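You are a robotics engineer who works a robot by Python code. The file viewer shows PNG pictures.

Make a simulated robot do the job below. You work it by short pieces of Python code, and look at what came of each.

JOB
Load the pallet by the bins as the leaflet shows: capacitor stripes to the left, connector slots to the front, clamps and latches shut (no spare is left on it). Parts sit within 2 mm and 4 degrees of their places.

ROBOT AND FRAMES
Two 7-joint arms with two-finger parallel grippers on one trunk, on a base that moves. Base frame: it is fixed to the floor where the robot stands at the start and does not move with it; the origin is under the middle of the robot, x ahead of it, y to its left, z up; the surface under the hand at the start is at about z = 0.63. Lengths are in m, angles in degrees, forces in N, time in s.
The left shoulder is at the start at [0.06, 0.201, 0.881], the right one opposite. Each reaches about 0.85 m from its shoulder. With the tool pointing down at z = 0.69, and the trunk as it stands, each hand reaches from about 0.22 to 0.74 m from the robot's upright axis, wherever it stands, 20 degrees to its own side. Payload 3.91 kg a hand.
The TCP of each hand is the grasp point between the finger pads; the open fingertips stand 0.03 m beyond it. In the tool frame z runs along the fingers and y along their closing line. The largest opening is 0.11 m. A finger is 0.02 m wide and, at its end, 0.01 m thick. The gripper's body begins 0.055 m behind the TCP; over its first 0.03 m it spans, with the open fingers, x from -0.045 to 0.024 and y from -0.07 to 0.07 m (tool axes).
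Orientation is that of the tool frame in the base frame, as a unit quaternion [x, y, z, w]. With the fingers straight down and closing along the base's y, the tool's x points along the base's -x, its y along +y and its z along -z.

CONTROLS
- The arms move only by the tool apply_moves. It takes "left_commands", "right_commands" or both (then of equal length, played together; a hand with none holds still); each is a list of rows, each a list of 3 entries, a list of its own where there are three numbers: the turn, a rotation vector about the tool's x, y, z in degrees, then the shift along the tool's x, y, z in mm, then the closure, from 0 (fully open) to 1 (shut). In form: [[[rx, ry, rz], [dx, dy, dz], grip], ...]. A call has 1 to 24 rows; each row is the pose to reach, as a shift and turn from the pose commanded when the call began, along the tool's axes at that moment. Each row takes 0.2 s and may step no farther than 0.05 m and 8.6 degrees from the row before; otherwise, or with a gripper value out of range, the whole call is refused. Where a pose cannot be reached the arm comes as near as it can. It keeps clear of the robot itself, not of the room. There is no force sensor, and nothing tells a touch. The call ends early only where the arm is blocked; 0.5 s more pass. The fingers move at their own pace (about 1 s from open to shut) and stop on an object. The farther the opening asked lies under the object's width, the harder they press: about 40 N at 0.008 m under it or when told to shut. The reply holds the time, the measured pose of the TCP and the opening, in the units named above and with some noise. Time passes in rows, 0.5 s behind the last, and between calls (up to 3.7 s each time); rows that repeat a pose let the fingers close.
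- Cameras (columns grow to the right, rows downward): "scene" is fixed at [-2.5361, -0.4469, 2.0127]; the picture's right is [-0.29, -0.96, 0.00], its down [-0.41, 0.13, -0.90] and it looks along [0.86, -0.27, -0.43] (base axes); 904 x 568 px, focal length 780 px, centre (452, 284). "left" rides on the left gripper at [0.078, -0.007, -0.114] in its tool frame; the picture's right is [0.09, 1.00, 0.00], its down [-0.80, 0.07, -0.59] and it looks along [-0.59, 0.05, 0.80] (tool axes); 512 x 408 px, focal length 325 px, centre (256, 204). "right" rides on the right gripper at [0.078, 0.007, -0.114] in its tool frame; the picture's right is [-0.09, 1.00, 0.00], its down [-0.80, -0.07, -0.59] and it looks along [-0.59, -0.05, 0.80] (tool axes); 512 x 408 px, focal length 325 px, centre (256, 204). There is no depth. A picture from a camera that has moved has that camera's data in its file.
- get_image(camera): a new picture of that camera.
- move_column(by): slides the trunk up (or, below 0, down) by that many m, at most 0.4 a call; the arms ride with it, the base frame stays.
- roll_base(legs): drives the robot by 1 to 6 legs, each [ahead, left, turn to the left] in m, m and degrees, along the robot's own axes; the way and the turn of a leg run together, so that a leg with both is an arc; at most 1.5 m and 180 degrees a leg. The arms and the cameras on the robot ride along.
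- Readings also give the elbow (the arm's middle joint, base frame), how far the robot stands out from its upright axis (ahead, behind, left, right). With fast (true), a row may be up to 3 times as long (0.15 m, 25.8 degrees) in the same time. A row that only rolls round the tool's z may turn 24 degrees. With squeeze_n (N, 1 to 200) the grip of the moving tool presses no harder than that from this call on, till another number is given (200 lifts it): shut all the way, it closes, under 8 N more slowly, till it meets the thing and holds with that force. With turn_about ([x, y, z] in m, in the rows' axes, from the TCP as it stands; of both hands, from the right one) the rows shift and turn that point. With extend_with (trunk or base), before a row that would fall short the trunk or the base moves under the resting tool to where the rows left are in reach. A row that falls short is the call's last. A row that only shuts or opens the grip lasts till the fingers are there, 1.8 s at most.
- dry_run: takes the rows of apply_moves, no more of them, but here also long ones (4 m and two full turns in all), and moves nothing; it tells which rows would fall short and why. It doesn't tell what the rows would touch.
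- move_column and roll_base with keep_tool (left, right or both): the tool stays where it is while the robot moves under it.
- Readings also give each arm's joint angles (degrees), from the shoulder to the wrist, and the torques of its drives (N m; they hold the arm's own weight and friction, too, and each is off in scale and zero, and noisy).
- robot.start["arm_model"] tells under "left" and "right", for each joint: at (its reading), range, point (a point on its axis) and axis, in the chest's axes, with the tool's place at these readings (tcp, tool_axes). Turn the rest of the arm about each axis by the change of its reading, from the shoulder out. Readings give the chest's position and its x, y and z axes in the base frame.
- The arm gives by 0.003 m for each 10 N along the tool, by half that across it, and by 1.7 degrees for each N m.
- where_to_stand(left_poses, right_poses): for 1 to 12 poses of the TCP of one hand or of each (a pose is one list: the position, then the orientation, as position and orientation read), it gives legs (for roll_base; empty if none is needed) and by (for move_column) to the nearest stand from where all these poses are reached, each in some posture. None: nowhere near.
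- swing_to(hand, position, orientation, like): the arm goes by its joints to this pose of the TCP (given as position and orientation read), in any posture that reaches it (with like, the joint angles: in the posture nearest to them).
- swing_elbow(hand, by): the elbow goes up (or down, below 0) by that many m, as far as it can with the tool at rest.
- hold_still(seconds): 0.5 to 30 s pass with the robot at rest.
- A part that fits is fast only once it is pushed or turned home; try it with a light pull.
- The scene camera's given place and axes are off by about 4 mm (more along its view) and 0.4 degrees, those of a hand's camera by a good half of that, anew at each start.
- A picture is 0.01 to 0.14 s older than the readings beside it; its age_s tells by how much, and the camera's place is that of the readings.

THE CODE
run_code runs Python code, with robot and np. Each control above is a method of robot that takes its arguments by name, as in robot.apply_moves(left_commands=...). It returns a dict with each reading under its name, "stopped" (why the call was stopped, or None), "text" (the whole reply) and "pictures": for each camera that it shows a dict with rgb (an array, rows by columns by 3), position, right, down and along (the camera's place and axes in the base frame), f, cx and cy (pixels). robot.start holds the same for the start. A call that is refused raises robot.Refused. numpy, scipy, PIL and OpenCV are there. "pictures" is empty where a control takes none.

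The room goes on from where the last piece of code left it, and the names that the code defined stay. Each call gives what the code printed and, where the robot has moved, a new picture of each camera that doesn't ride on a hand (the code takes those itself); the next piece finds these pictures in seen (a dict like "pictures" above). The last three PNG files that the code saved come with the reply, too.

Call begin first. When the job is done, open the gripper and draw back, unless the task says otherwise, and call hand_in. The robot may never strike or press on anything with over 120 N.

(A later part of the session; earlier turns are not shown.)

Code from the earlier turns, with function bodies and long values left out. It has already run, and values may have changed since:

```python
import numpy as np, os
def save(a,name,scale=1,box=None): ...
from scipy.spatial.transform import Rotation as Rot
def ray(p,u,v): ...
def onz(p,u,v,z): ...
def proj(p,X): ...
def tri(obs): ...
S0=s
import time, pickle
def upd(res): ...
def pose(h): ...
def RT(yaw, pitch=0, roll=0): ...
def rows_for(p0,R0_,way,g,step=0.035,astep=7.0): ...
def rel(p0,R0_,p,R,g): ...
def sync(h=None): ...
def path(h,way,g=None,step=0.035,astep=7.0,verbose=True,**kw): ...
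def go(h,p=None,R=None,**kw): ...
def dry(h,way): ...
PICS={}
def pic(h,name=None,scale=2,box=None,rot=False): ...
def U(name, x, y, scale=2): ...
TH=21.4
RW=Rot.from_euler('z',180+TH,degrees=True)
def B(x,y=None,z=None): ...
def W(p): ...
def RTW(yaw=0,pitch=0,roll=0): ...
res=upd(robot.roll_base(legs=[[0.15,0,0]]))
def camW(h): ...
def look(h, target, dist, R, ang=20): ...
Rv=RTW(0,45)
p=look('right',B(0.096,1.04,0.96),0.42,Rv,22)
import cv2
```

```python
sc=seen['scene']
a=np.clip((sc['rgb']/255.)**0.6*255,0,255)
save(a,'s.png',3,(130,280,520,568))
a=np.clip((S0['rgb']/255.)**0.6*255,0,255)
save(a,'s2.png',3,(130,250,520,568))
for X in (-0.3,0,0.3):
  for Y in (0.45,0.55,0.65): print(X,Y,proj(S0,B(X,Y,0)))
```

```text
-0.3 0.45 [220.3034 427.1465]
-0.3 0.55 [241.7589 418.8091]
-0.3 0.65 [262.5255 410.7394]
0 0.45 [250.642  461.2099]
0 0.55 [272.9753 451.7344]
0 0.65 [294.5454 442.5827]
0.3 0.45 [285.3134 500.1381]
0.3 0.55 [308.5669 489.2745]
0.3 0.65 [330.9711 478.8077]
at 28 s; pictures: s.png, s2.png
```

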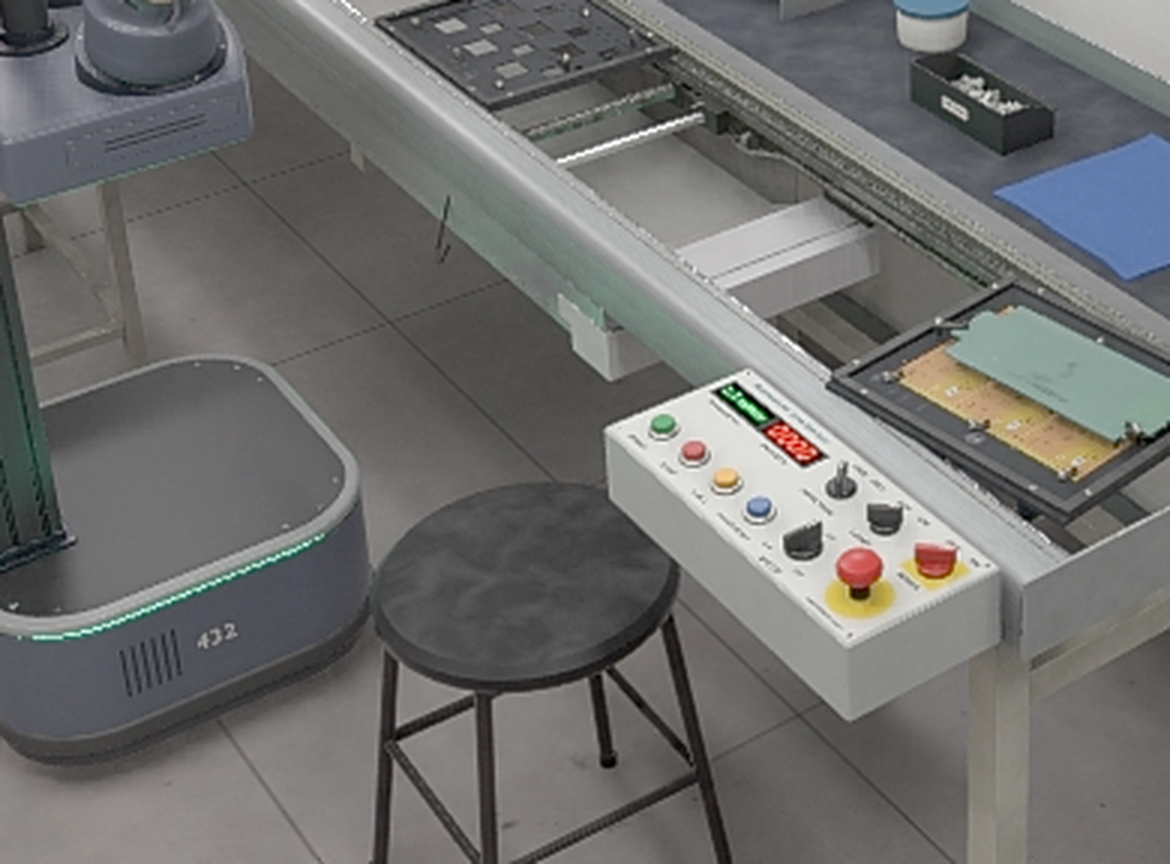

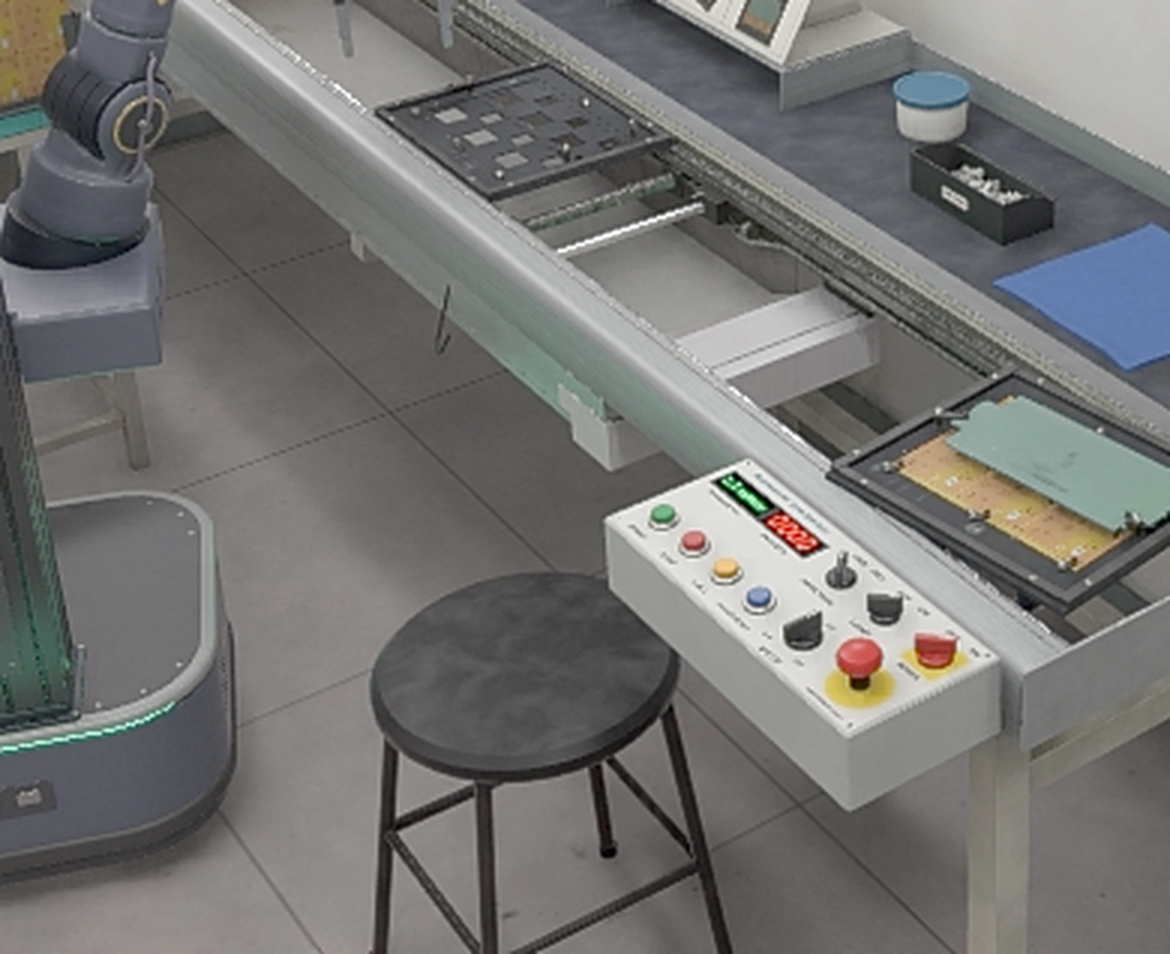

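```python
def onplaneW(p,u,v,ax,val):
    o,d=ray(p,u,v);o=W(o);d=W(d);return o+d*(val-o[ax])/d[ax]
for X in (0.22,0.25,0.28):
    print(onplaneW(sc,130+250/3,280+135/3,0,X),onplaneW(sc,130+10/3,280+205/3,0,X))
print('base',W(onz(sc,130+365/3,280+620/3,0.03)),W(onz(sc,130+60/3,280+765/3,0.02)))
```

```text
[0.22   0.3024 0.7723] [0.22   0.0382 0.7771]
[0.25   0.2918 0.7884] [0.25   0.0311 0.7932]
[0.28   0.2813 0.8046] [0.28   0.024  0.8093]
base [0.1836 0.3707 0.03  ] [ 0.1875 -0.0227  0.02  ]
at 28 s; pictures: none, as the robot has not moved
```

```python
go('right',B(0.12,0.68,1.12),RTW(0,45),verbose=False)
res=upd(robot.roll_base(legs=[[0.11,0,0]])); sync(); print(res['stopped'],res['robot x, y, heading'])
def rect(p,O,ex,ey,w,h,ppm,interp=cv2.INTER_CUBIC):
    # picture of the plane O+ex*a+ey*b (a right, b up), centred on O; base coords
    nx,ny=int(w*ppm),int(h*ppm)
    a=(np.arange(nx)-nx/2)/ppm; b=-(np.arange(ny)-ny/2)/ppm
    P=O[None,None]+a[None,:,None]*ex+b[:,None,None]*ey-np.array(p['position'])
    z=P@np.array(p['along'])
    u=p['cx']+p['f']*(P@np.array(p['right']))/z-0.5; v=p['cy']+p['f']*(P@np.array(p['down']))/z-0.5
    return cv2.remap(np.ascontiguousarray(p['rgb']).astype(np.uint8),u.astype(np.float32),v.astype(np.float32),interp)
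lex=B(1,0,0); ley=B(0,np.sin(np.radians(31)),np.cos(np.radians(31)))
L00=B(0.096,1.0405,0.9835)
def cell(i,j): return L00+lex*(j-1)*0.136+ley*(0.046-i*0.092)
def shoot(i,j,dist=0.215,n=3):
    Rv=RTW(0,44)
    c=cell(i,j)
    go('right',look('right',c,dist,Rv,16),Rv,verbose=False)
    ims=[]
    for k in range(n):
        p=pic('right'); ims.append(rect(p,c,lex,ley,0.15,0.11,7000).astype(float))
    PICS[f'cell{i}{j}']=p
    a=np.mean(ims,0); a=np.clip(a*1.25,0,255)
    save(a,f'cell{i}{j}.png')
shoot(0,1,0.225);shoot(0,2,0.225);shoot(1,0,0.225)
```

```text
None [0.0969, -0.2459, -68.8]
at 36 s; pictures: scene, cell01.png, cell02.png, cell10.png
```

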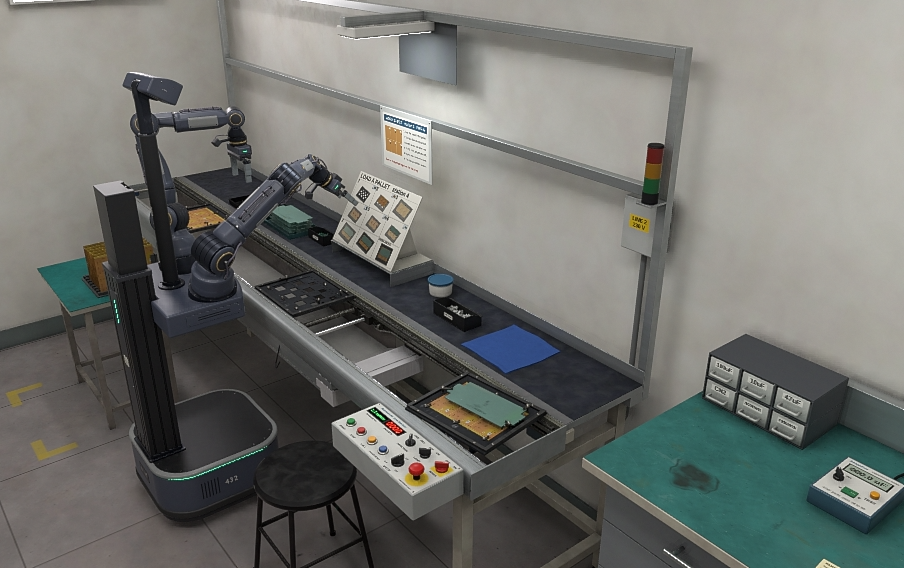

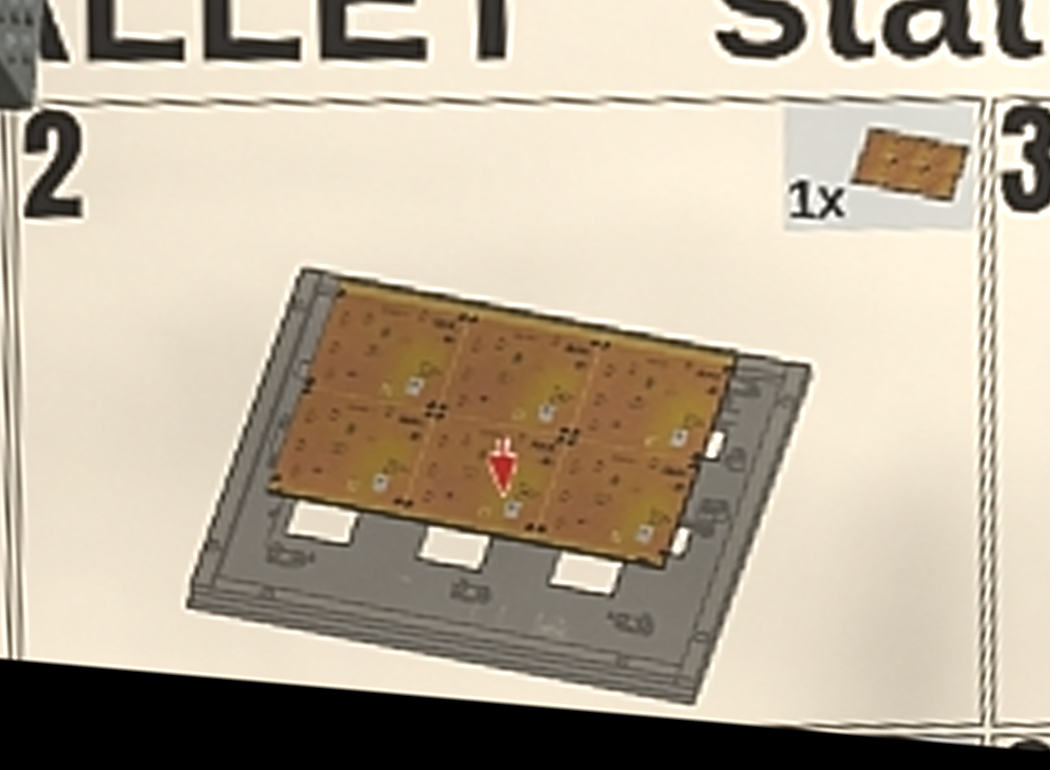

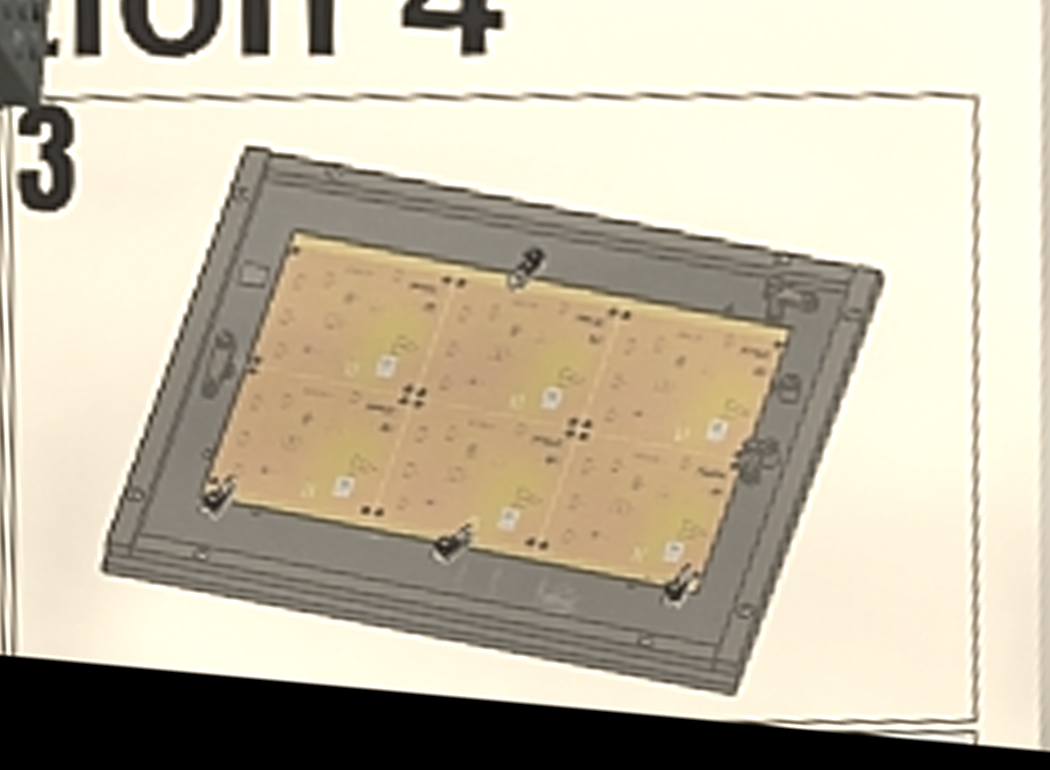

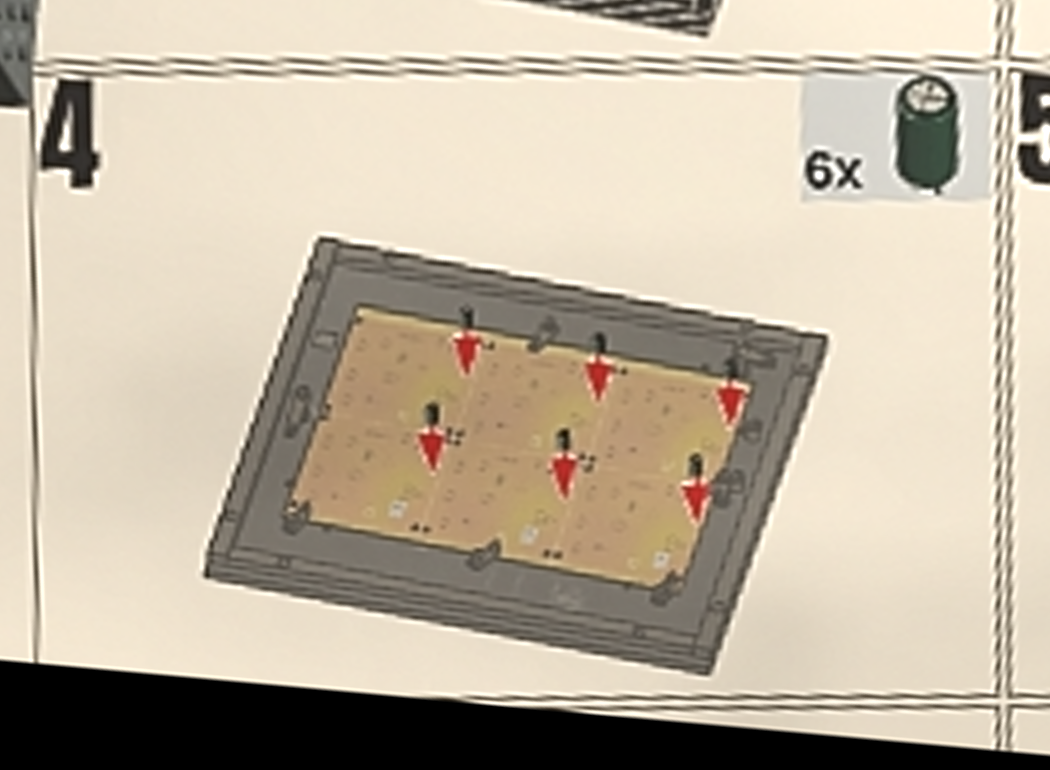

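```python
shoot(1,1,0.215);shoot(1,2,0.215);shoot(2,0,0.225)
```

```text
at 41 s; pictures: scene, cell11.png, cell12.png, cell20.png
```

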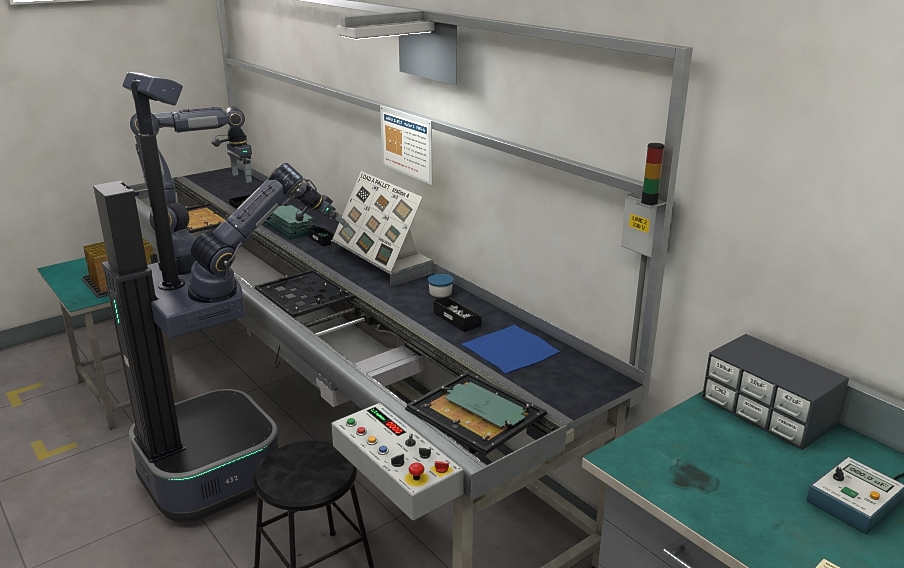

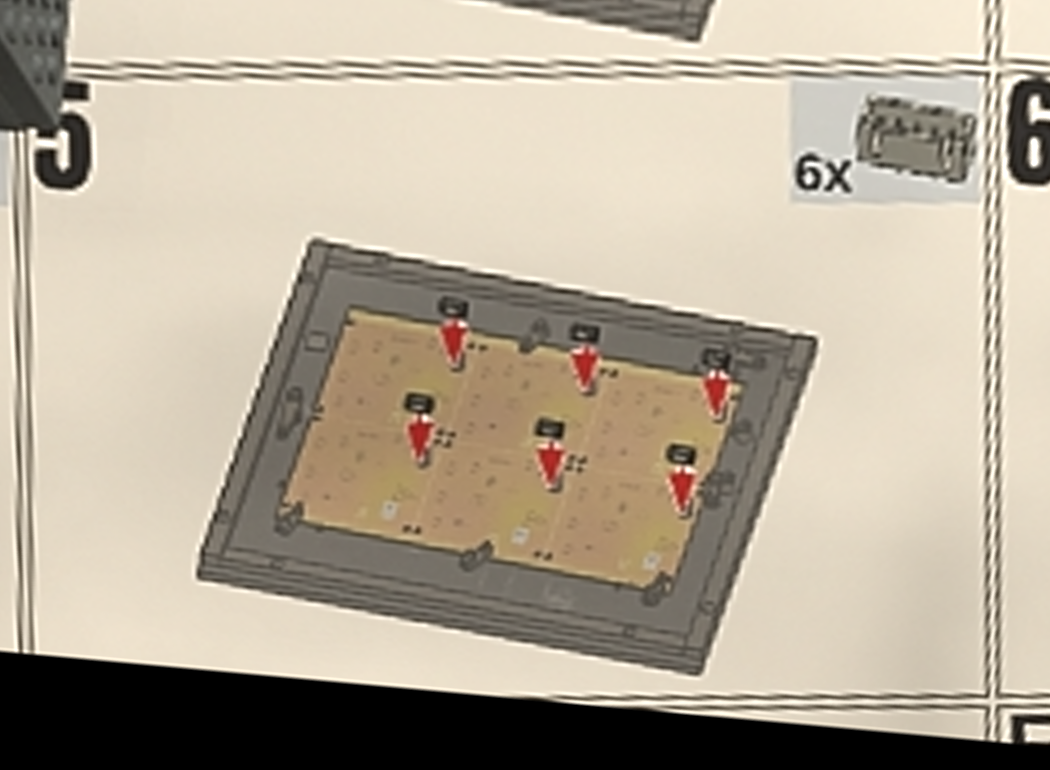

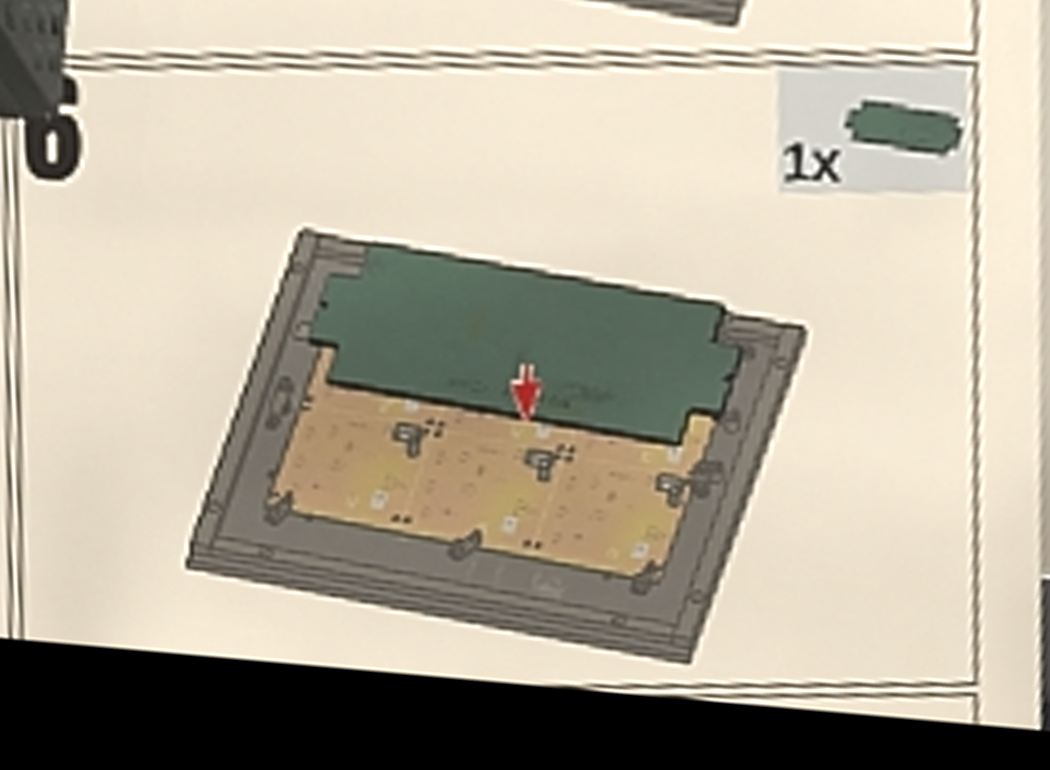

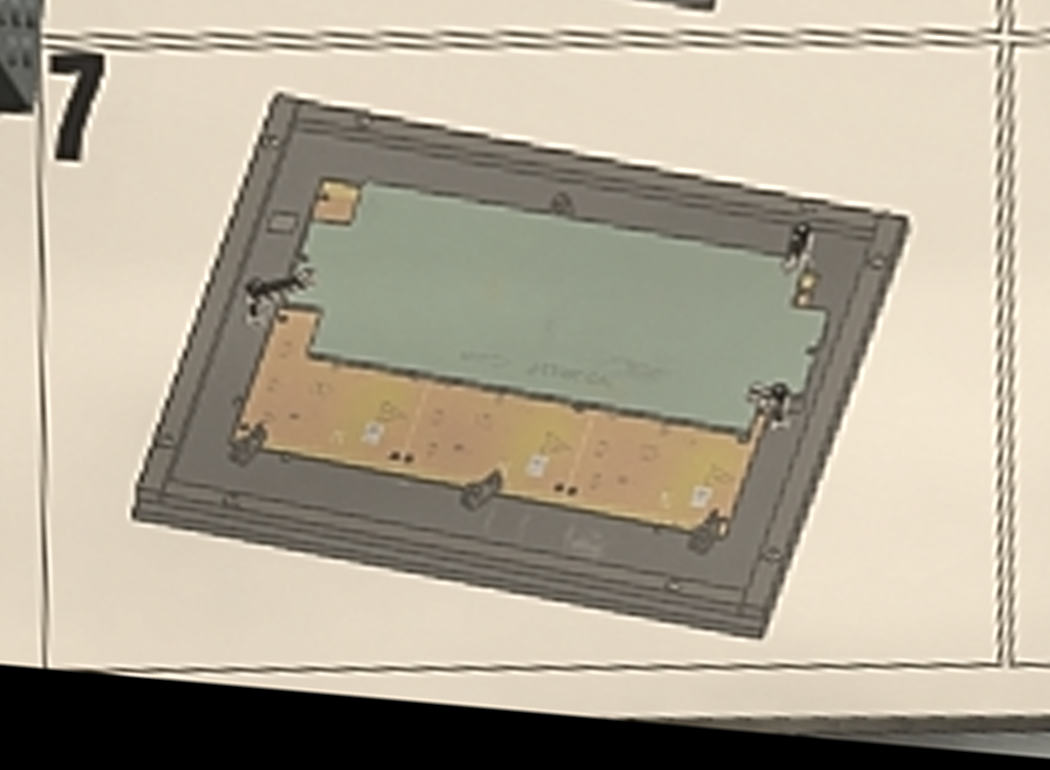

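```python
shoot(2,1,0.225);shoot(2,2,0.225)
go('right',B(0.1,0.85,1.1),RTW(0,60),verbose=False)
go('right',B(0.0,0.92,1.17),RTW(0,72),verbose=False)
pic('right','a4',rot=True)
```

```text
at 48 s; pictures: scene, cell21.png, cell22.png, a4.png
```

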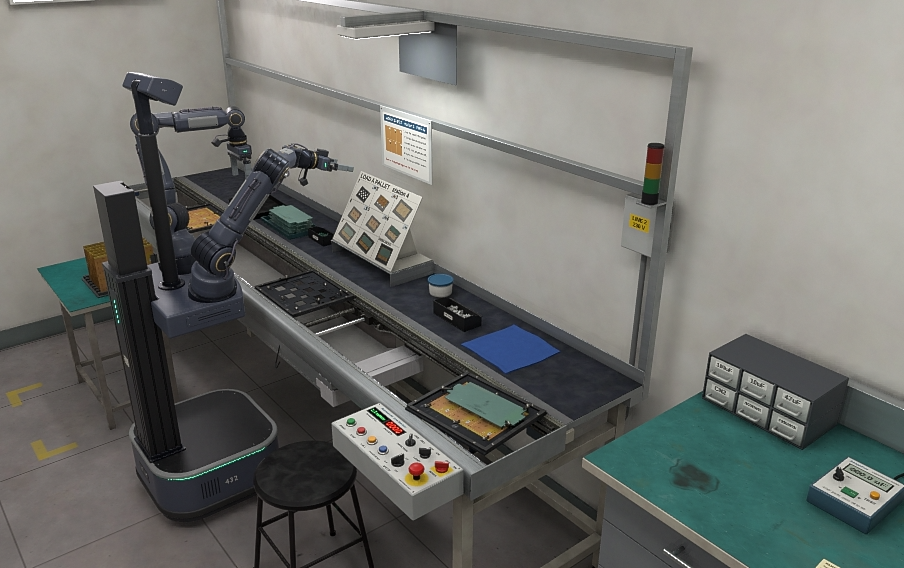

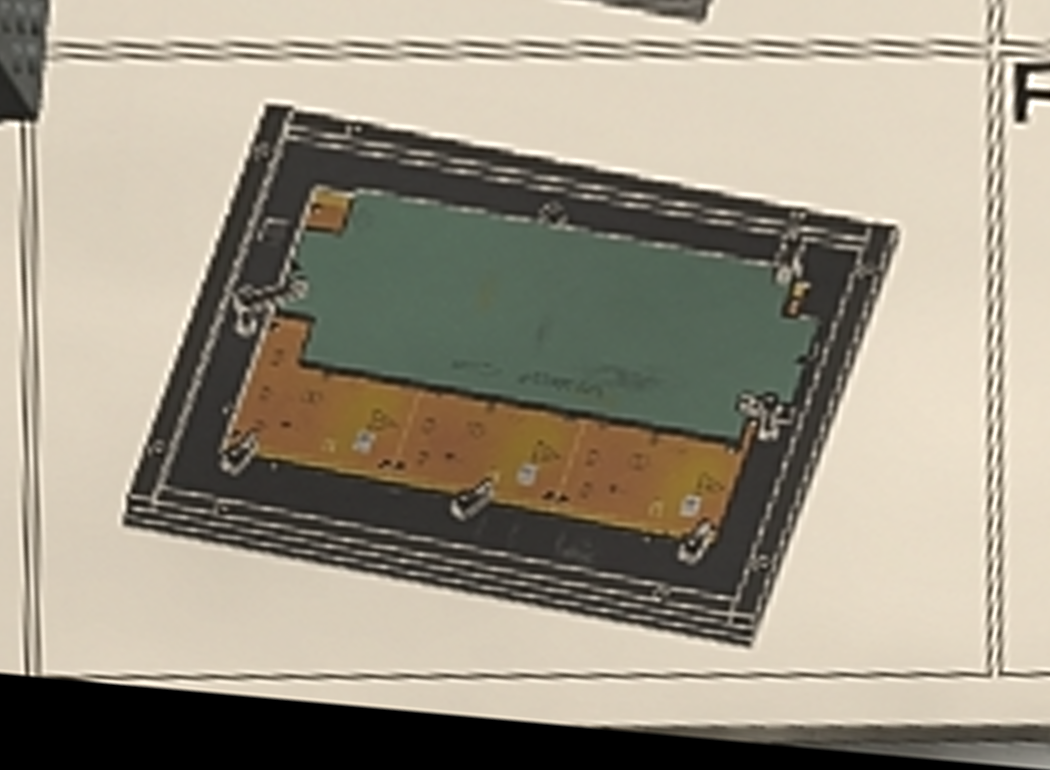

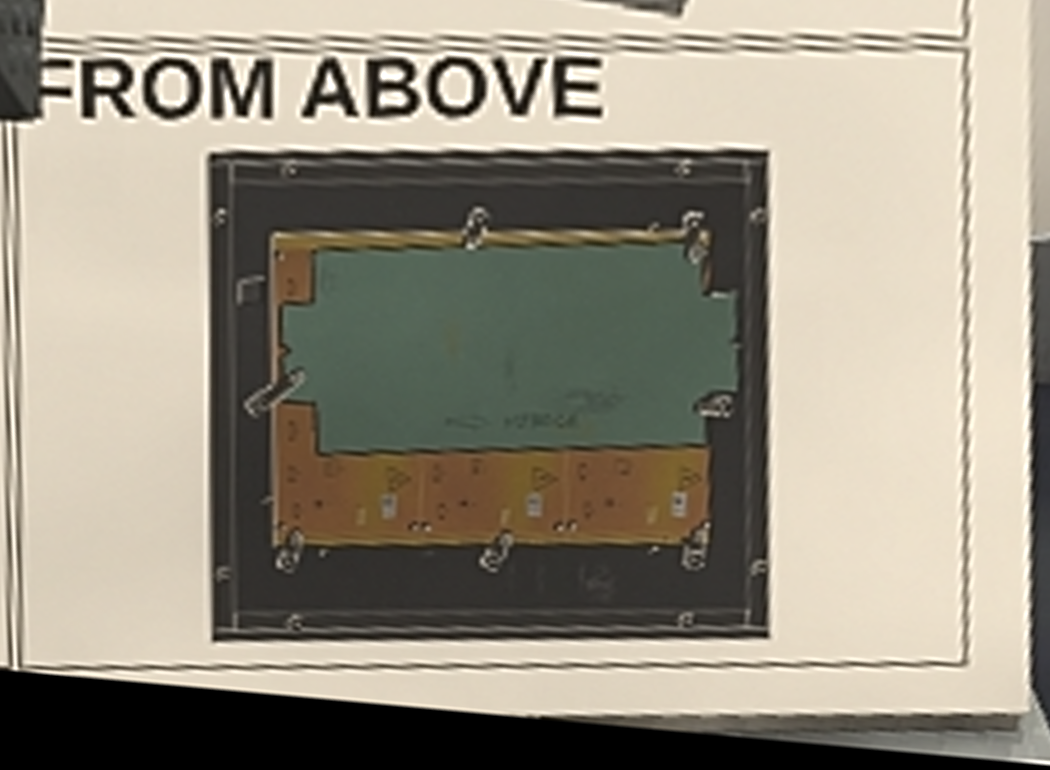

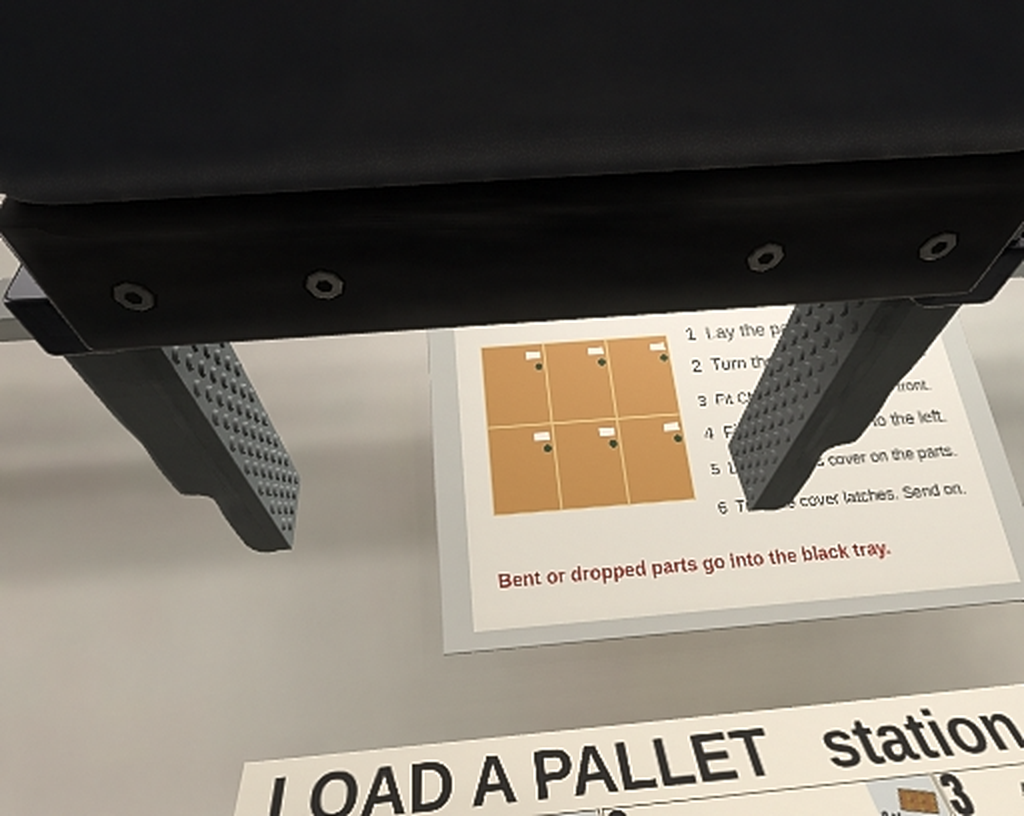

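```python
go('right',B(0.11,0.92,1.23),RTW(0,74),verbose=False)
pic('right','a5',rot=True)
path('right',[(B(0.2,0.8,1.12),RTW(0,45)),(B(0.52,0.88,1.0),RTW(-10,10))])
pic('right','a6',rot=True)
go('right',B(0.59,0.93,0.93),RTW(-10,10))
pic('right','a7',rot=True)
```

```text
right at [-0.163  -1.0091  1.0013] err mm [ 0.1 -0.   1.3] rot [-0.18 -0.21  0.43] w 0.1099 q [30.9, 52.6, 28.6, 28.3, -39.9, 85.2, -11.0]
STOP None time: 53.7
left_position: [0.4287, -0.5008, 1.149]
left_orientation: [0.563, 0.826, -0.005, -0.001]
left_width: 0.11
left_joint angles: [-42.0, 0.0, -24.3, 94.4, -18.8, 91.5, 18.3]
left_joint torques: [-2.02, -1.41, 1.91, -5.22, 0.03, -0.01, -0.01]
left_elbow: [0.4134, -0.1881, 1.343]
right_position: [-0.1759, -1.033, 0.9772]
right_orientation: [0.629, 0.772, -0.057, 0.069]
right_width: 0.1099
right_joint angles: [26.3, 65.5, 26.0, 2.8, -40.3, 92.8, -20.5]
right_joint torques: [-9.09, -24.18, -0.49, -6.49, -0.01, -0.43, -0.05]
right_elbow: [-0.1377, -0.6933, 1.1133]
right hand out of reach, ap
at 54 s; pictures: scene, a5.png, a6.png, a7.png
```

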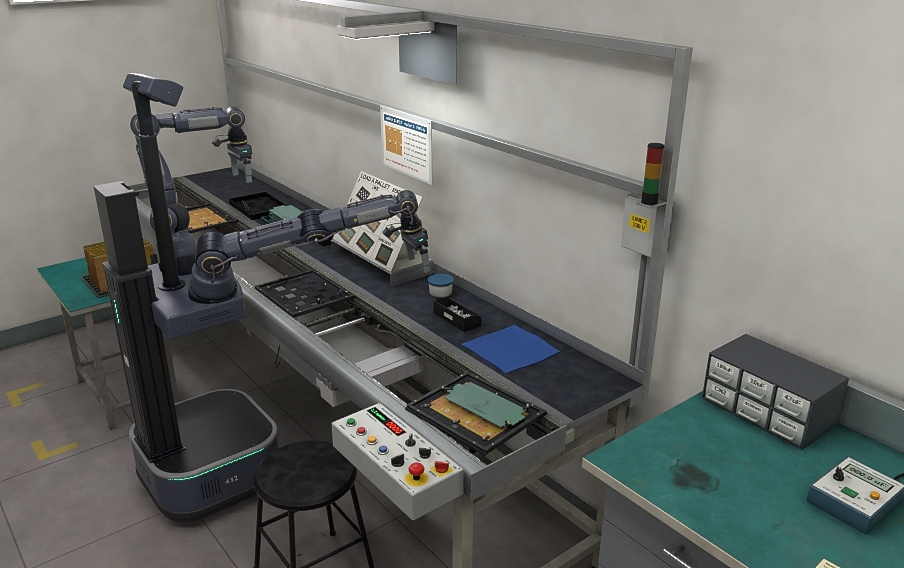

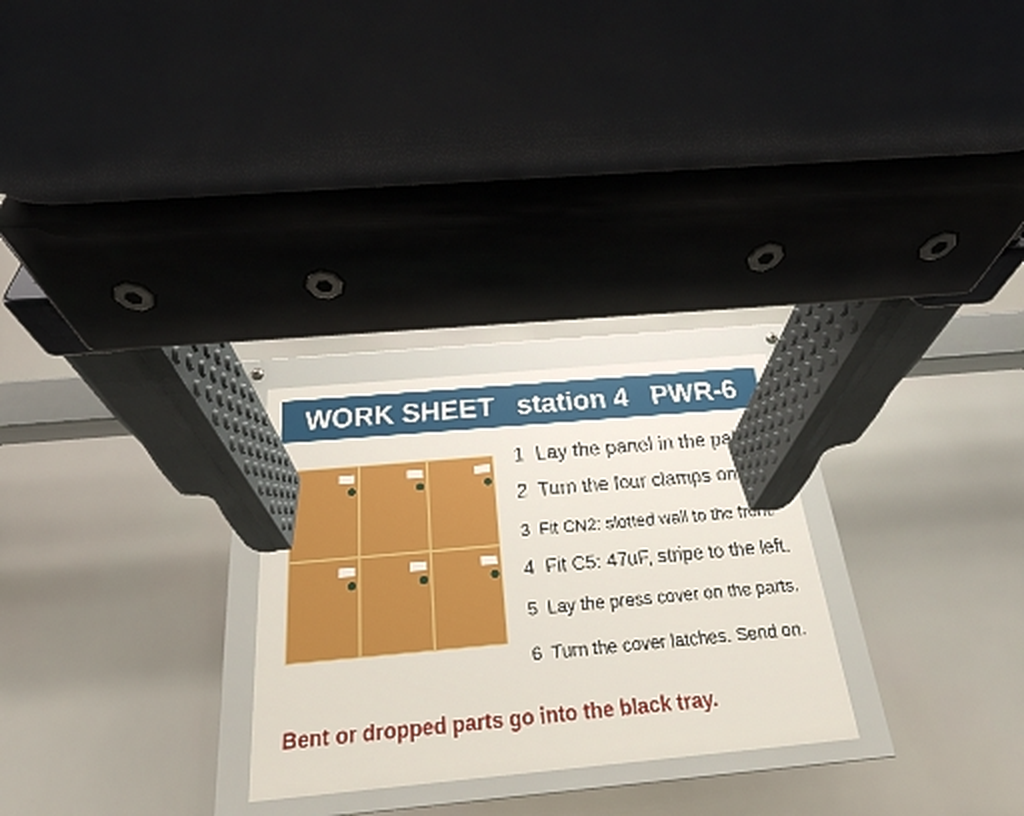

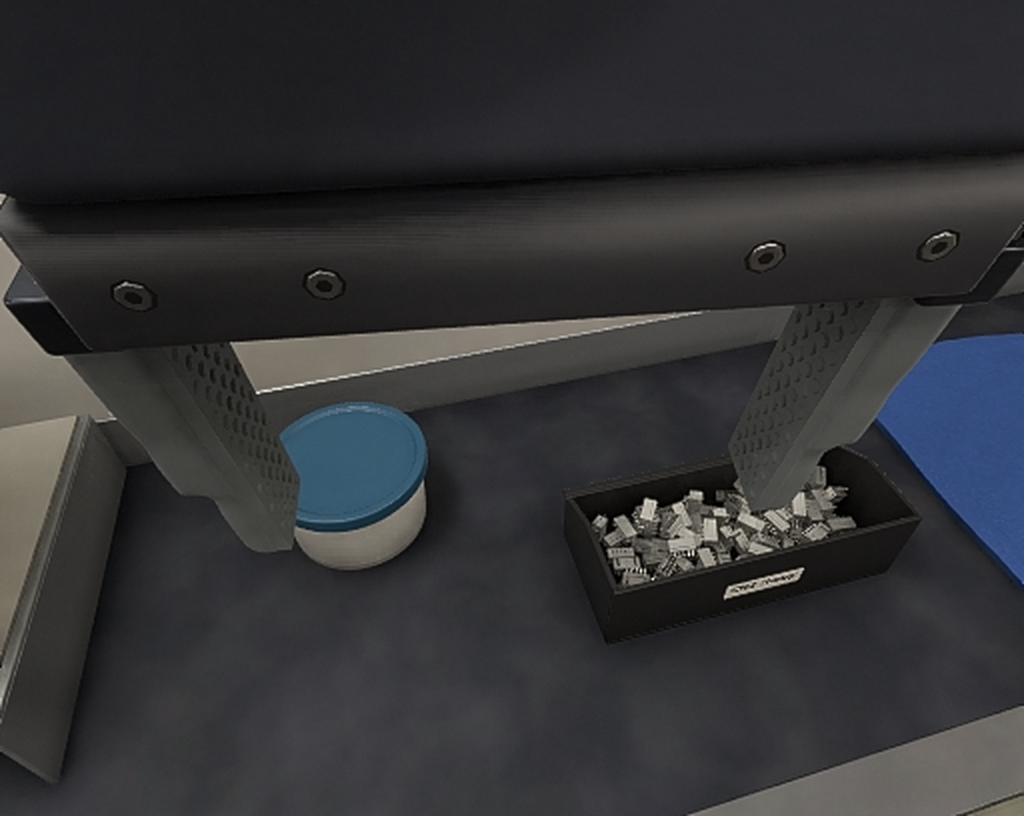

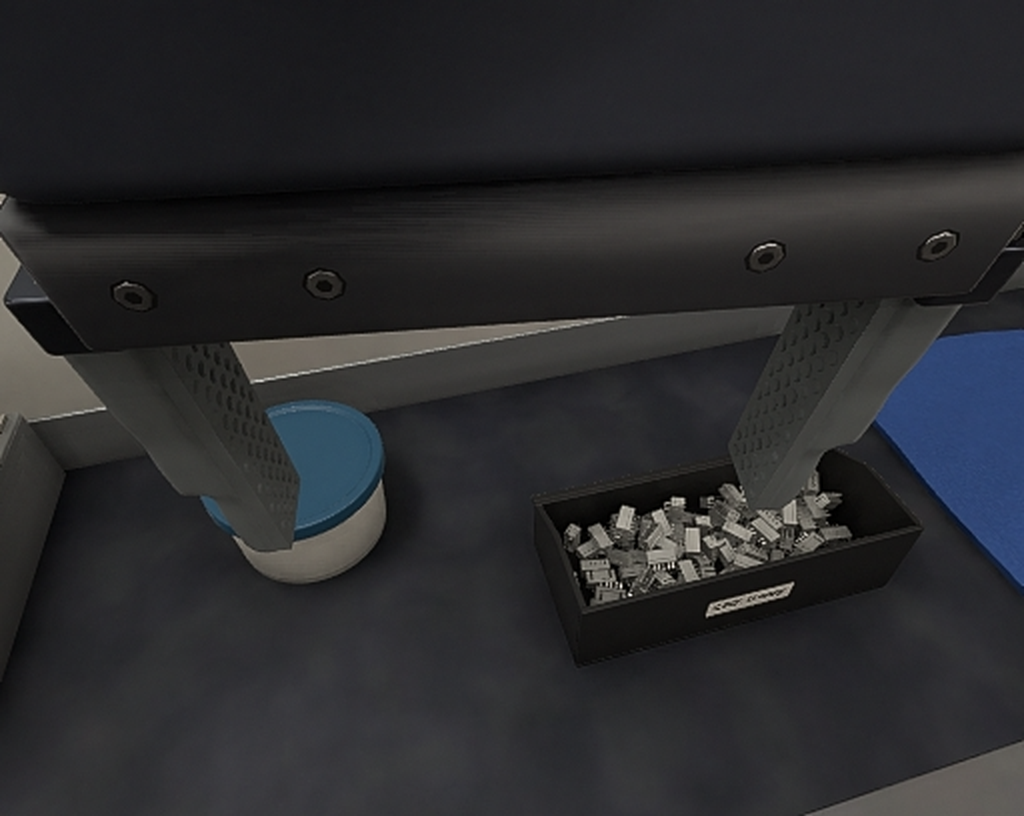

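```python
go('right',B(0.3,0.65,1.05),RTW(0,0))
path('left',[(B(-0.3,0.8,1.05),RTW(0,10)),(B(-0.34,0.92,0.95),RTW(0,8))])
pic('left','b3',rot=True)
go('left',B(-0.56,0.88,1.0),RTW(15,12))
pic('left','b4',rot=True)
go('left',B(-0.68,0.68,1.0),RTW(55,20))
pic('left','b5',rot=True)
```

```text
right at [-0.0427 -0.714   1.0508] err mm [-0.6  0.6  0.8] rot [-0.09  0.06 -0.05] w 0.1099 q [37.6, 5.8, 38.3, 102.2, -24.6, 74.6, 7.3]
left at [ 0.6495 -0.7296  0.9493] err mm [-2.7  2.9 -0.7] rot [-0.21 -0.21 -0.4 ] w 0.11 q [-0.8, 52.4, -24.8, 48.3, 1.9, 68.8, -14.7]
left at [ 0.843  -0.6116  0.9999] err mm [ 0.5  3.4 -0.1] rot [-0.15 -0.17 -0.45] w 0.11 q [24.0, 55.3, -23.3, 19.3, 7.1, 84.0, -20.3]
left at [ 0.8805 -0.3838  1.0013] err mm [-0.7  1.2  1.3] rot [-0.15  0.18  0.04] w 0.11 q [25.9, 29.7, -37.5, 64.1, 8.5, 54.3, -3.1]
at 64 s; pictures: scene, b3.png, b4.png, b5.png
```

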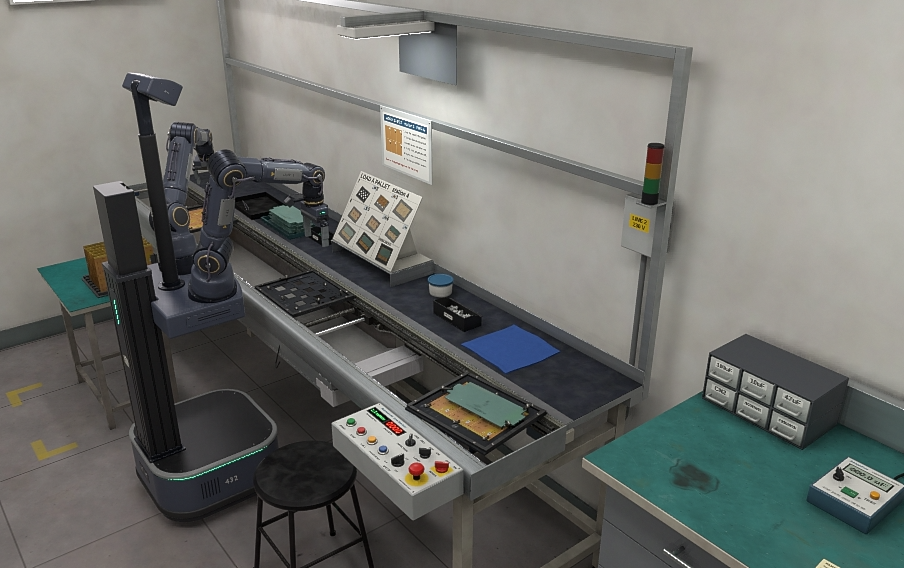

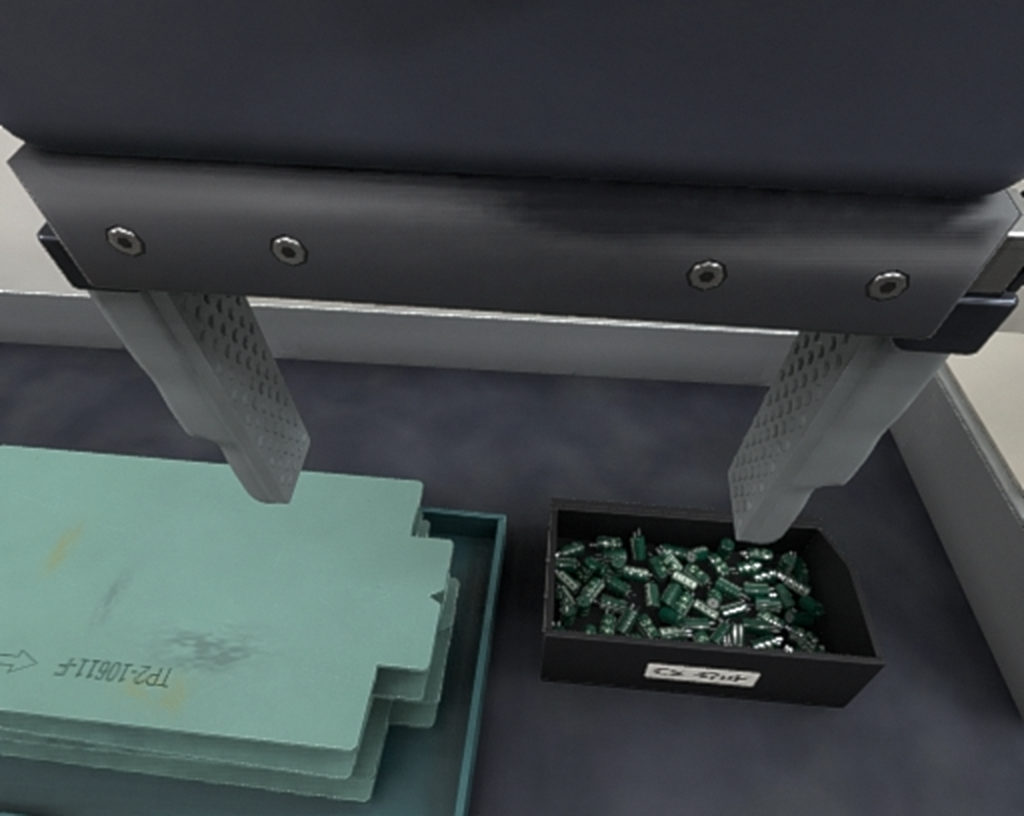

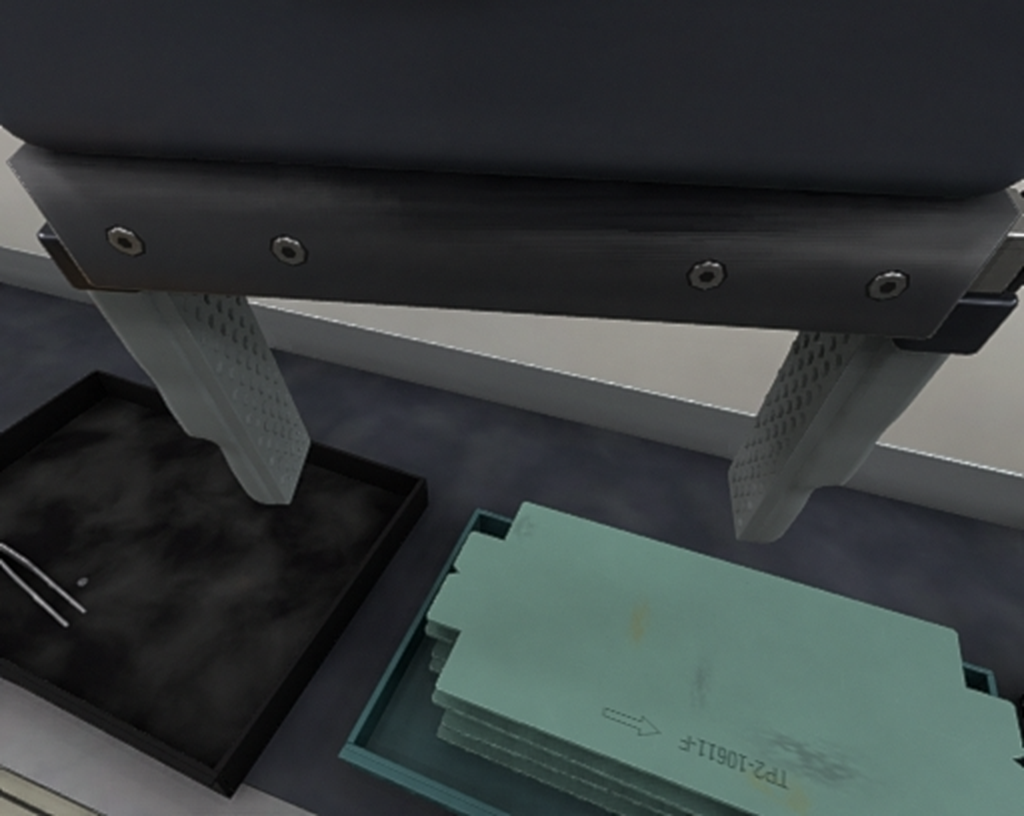

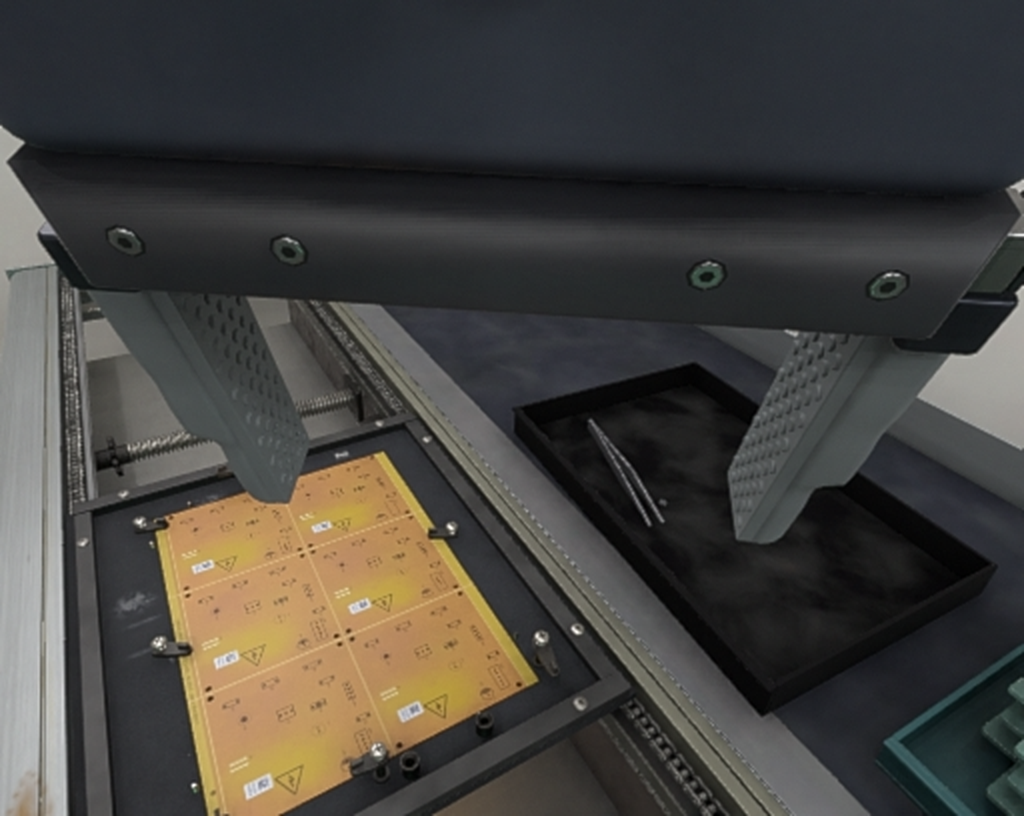

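```python
go('left',B(-0.3,0.62,1.05),RTW(0,0))
go('right',B(0.14,0.62,0.93),RTW(0,0))
t=time.time()
P=[];Q=[];C=[]
for i in range(8):
    res=upd(robot.hold_still(seconds=0.5)); P.append(res['right_position']);Q.append(res['right_joint angles'])
    p=pic('right'); C.append(np.r_[p['position'],p['along'],p['right']])
    print(res['time'],res['right_position'],res['right_orientation'],res['chest position'],res['robot x, y, heading'],res['right_width'])
print(time.time()-t)
print(np.array(C)); print(np.array(Q))
pic('right','c0',rot=True)
```

```text
left at [ 0.5057 -0.4673  1.0499] err mm [ 0.2  0.5 -0.1] rot [ 0.22 -0.29  0.04] w 0.11 q [-16.2, -0.8, -19.1, 107.4, -21.5, 73.4, 3.6]
right at [ 0.0959 -0.6279  0.9332] err mm [0.  0.4 3.2] rot [-0.06 -0.09 -0.05] w 0.1099 q [15.9, 24.2, 40.7, 120.9, -41.7, 57.1, 51.5]
69.1 [0.0961, -0.6278, 0.9301] [0.564, 0.826, -0.001, 0.001] [0.0958, -0.2468, 1.0297] [0.0969, -0.2458, -68.8] 0.1099
69.6 [0.0961, -0.6279, 0.9301] [0.564, 0.826, 0.0, 0.001] [0.0958, -0.2468, 1.0297] [0.0969, -0.2458, -68.8] 0.1099
70.1 [0.0961, -0.6279, 0.9301] [0.564, 0.826, 0.0, 0.001] [0.0958, -0.2468, 1.0297] [0.0969, -0.2458, -68.8] 0.1099
70.7 [0.0961, -0.6279, 0.9301] [0.564, 0.826, 0.0, 0.001] [0.0958, -0.2468, 1.0297] [0.0969, -0.2458, -68.8] 0.1099
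71.2 [0.0961, -0.6279, 0.9301] [0.564, 0.826, 0.0, 0.001] [0.0958, -0.2468, 1.0297] [0.0969, -0.2458, -68.8] 0.1099
71.7 [0.0961, -0.6279, 0.9301] [0.564, 0.826, 0.0, 0.001] [0.0958, -0.2468, 1.0297] [0.0969, -0.2458, -68.8] 0.1099
72.2 [0.0961, -0.6279, 0.9301] [0.564, 0.826, 0.0, 0.001] [0.0958, -0.2468, 1.0297] [0.0969, -0.2458, -68.8] 0.1099
72.7 [0.0961, -0.6279, 0.9301] [0.564, 0.826, 0.0, 0.001] [0.0958, -0.2468, 1.0297] [0.0969, -0.2458, -68.8] 0.1099
9.355606079101562
[[ 0.0747 -0.5526  1.044   0.1673 -0.5706 -0.804   0.9597  0.2811  0.0001]
 [ 0.0747 -0.5527  1.044   0.1674 -0.5706 -0.804   0.9597  0.2812  0.0002]
 [ 0.0747 -0.5527  1.044   0.1674 -0.5706 -0.804   0.9597  0.2812  0.0002]
 [ 0.0747 -0.5527  1.044   0.1674 -0.5706 -0.804   0.9597  0.2812  0.0002]
 [ 0.0747 -0.5527  1.044   0.1674 -0.5706 -0.804   0.9596  0.2813  0.0002]
 [ 0.0747 -0.5527  1.044   0.1674 -0.5706 -0.804   0.9597  0.2812  0.0002]
 [ 0.0747 -0.5527  1.044   0.1674 -0.5706 -0.804   0.9597  0.2812  0.0002]
 [ 0.0747 -0.5527  1.044   0.1674 -0.5706 -0.804   0.9597  0.2812  0.0002]]
[[ 16.   24.2  40.7 121.  -41.7  56.9  51.6]
 [ 16.   24.2  40.7 121.  -41.7  56.9  51.5]
 [ 16.   24.2  40.7 121.  -41.7  56.9  51.5]
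 [ 16.   24.2  40.7 121.  -41.7  56.9  51.5]
 [ 16.   24.2  40.7 121.  -41.7  56.9  51.5]
 [ 16.   24.2  40.7 121.  -41.7  56.9  51.5]
 [ 16.   24.2  40.7 121.  -41.7  56.9  51.5]
 [ 16.   24.2  40.7 121.  -41.7  56.9  51.5]]
at 73 s; pictures: scene, c0.png
```

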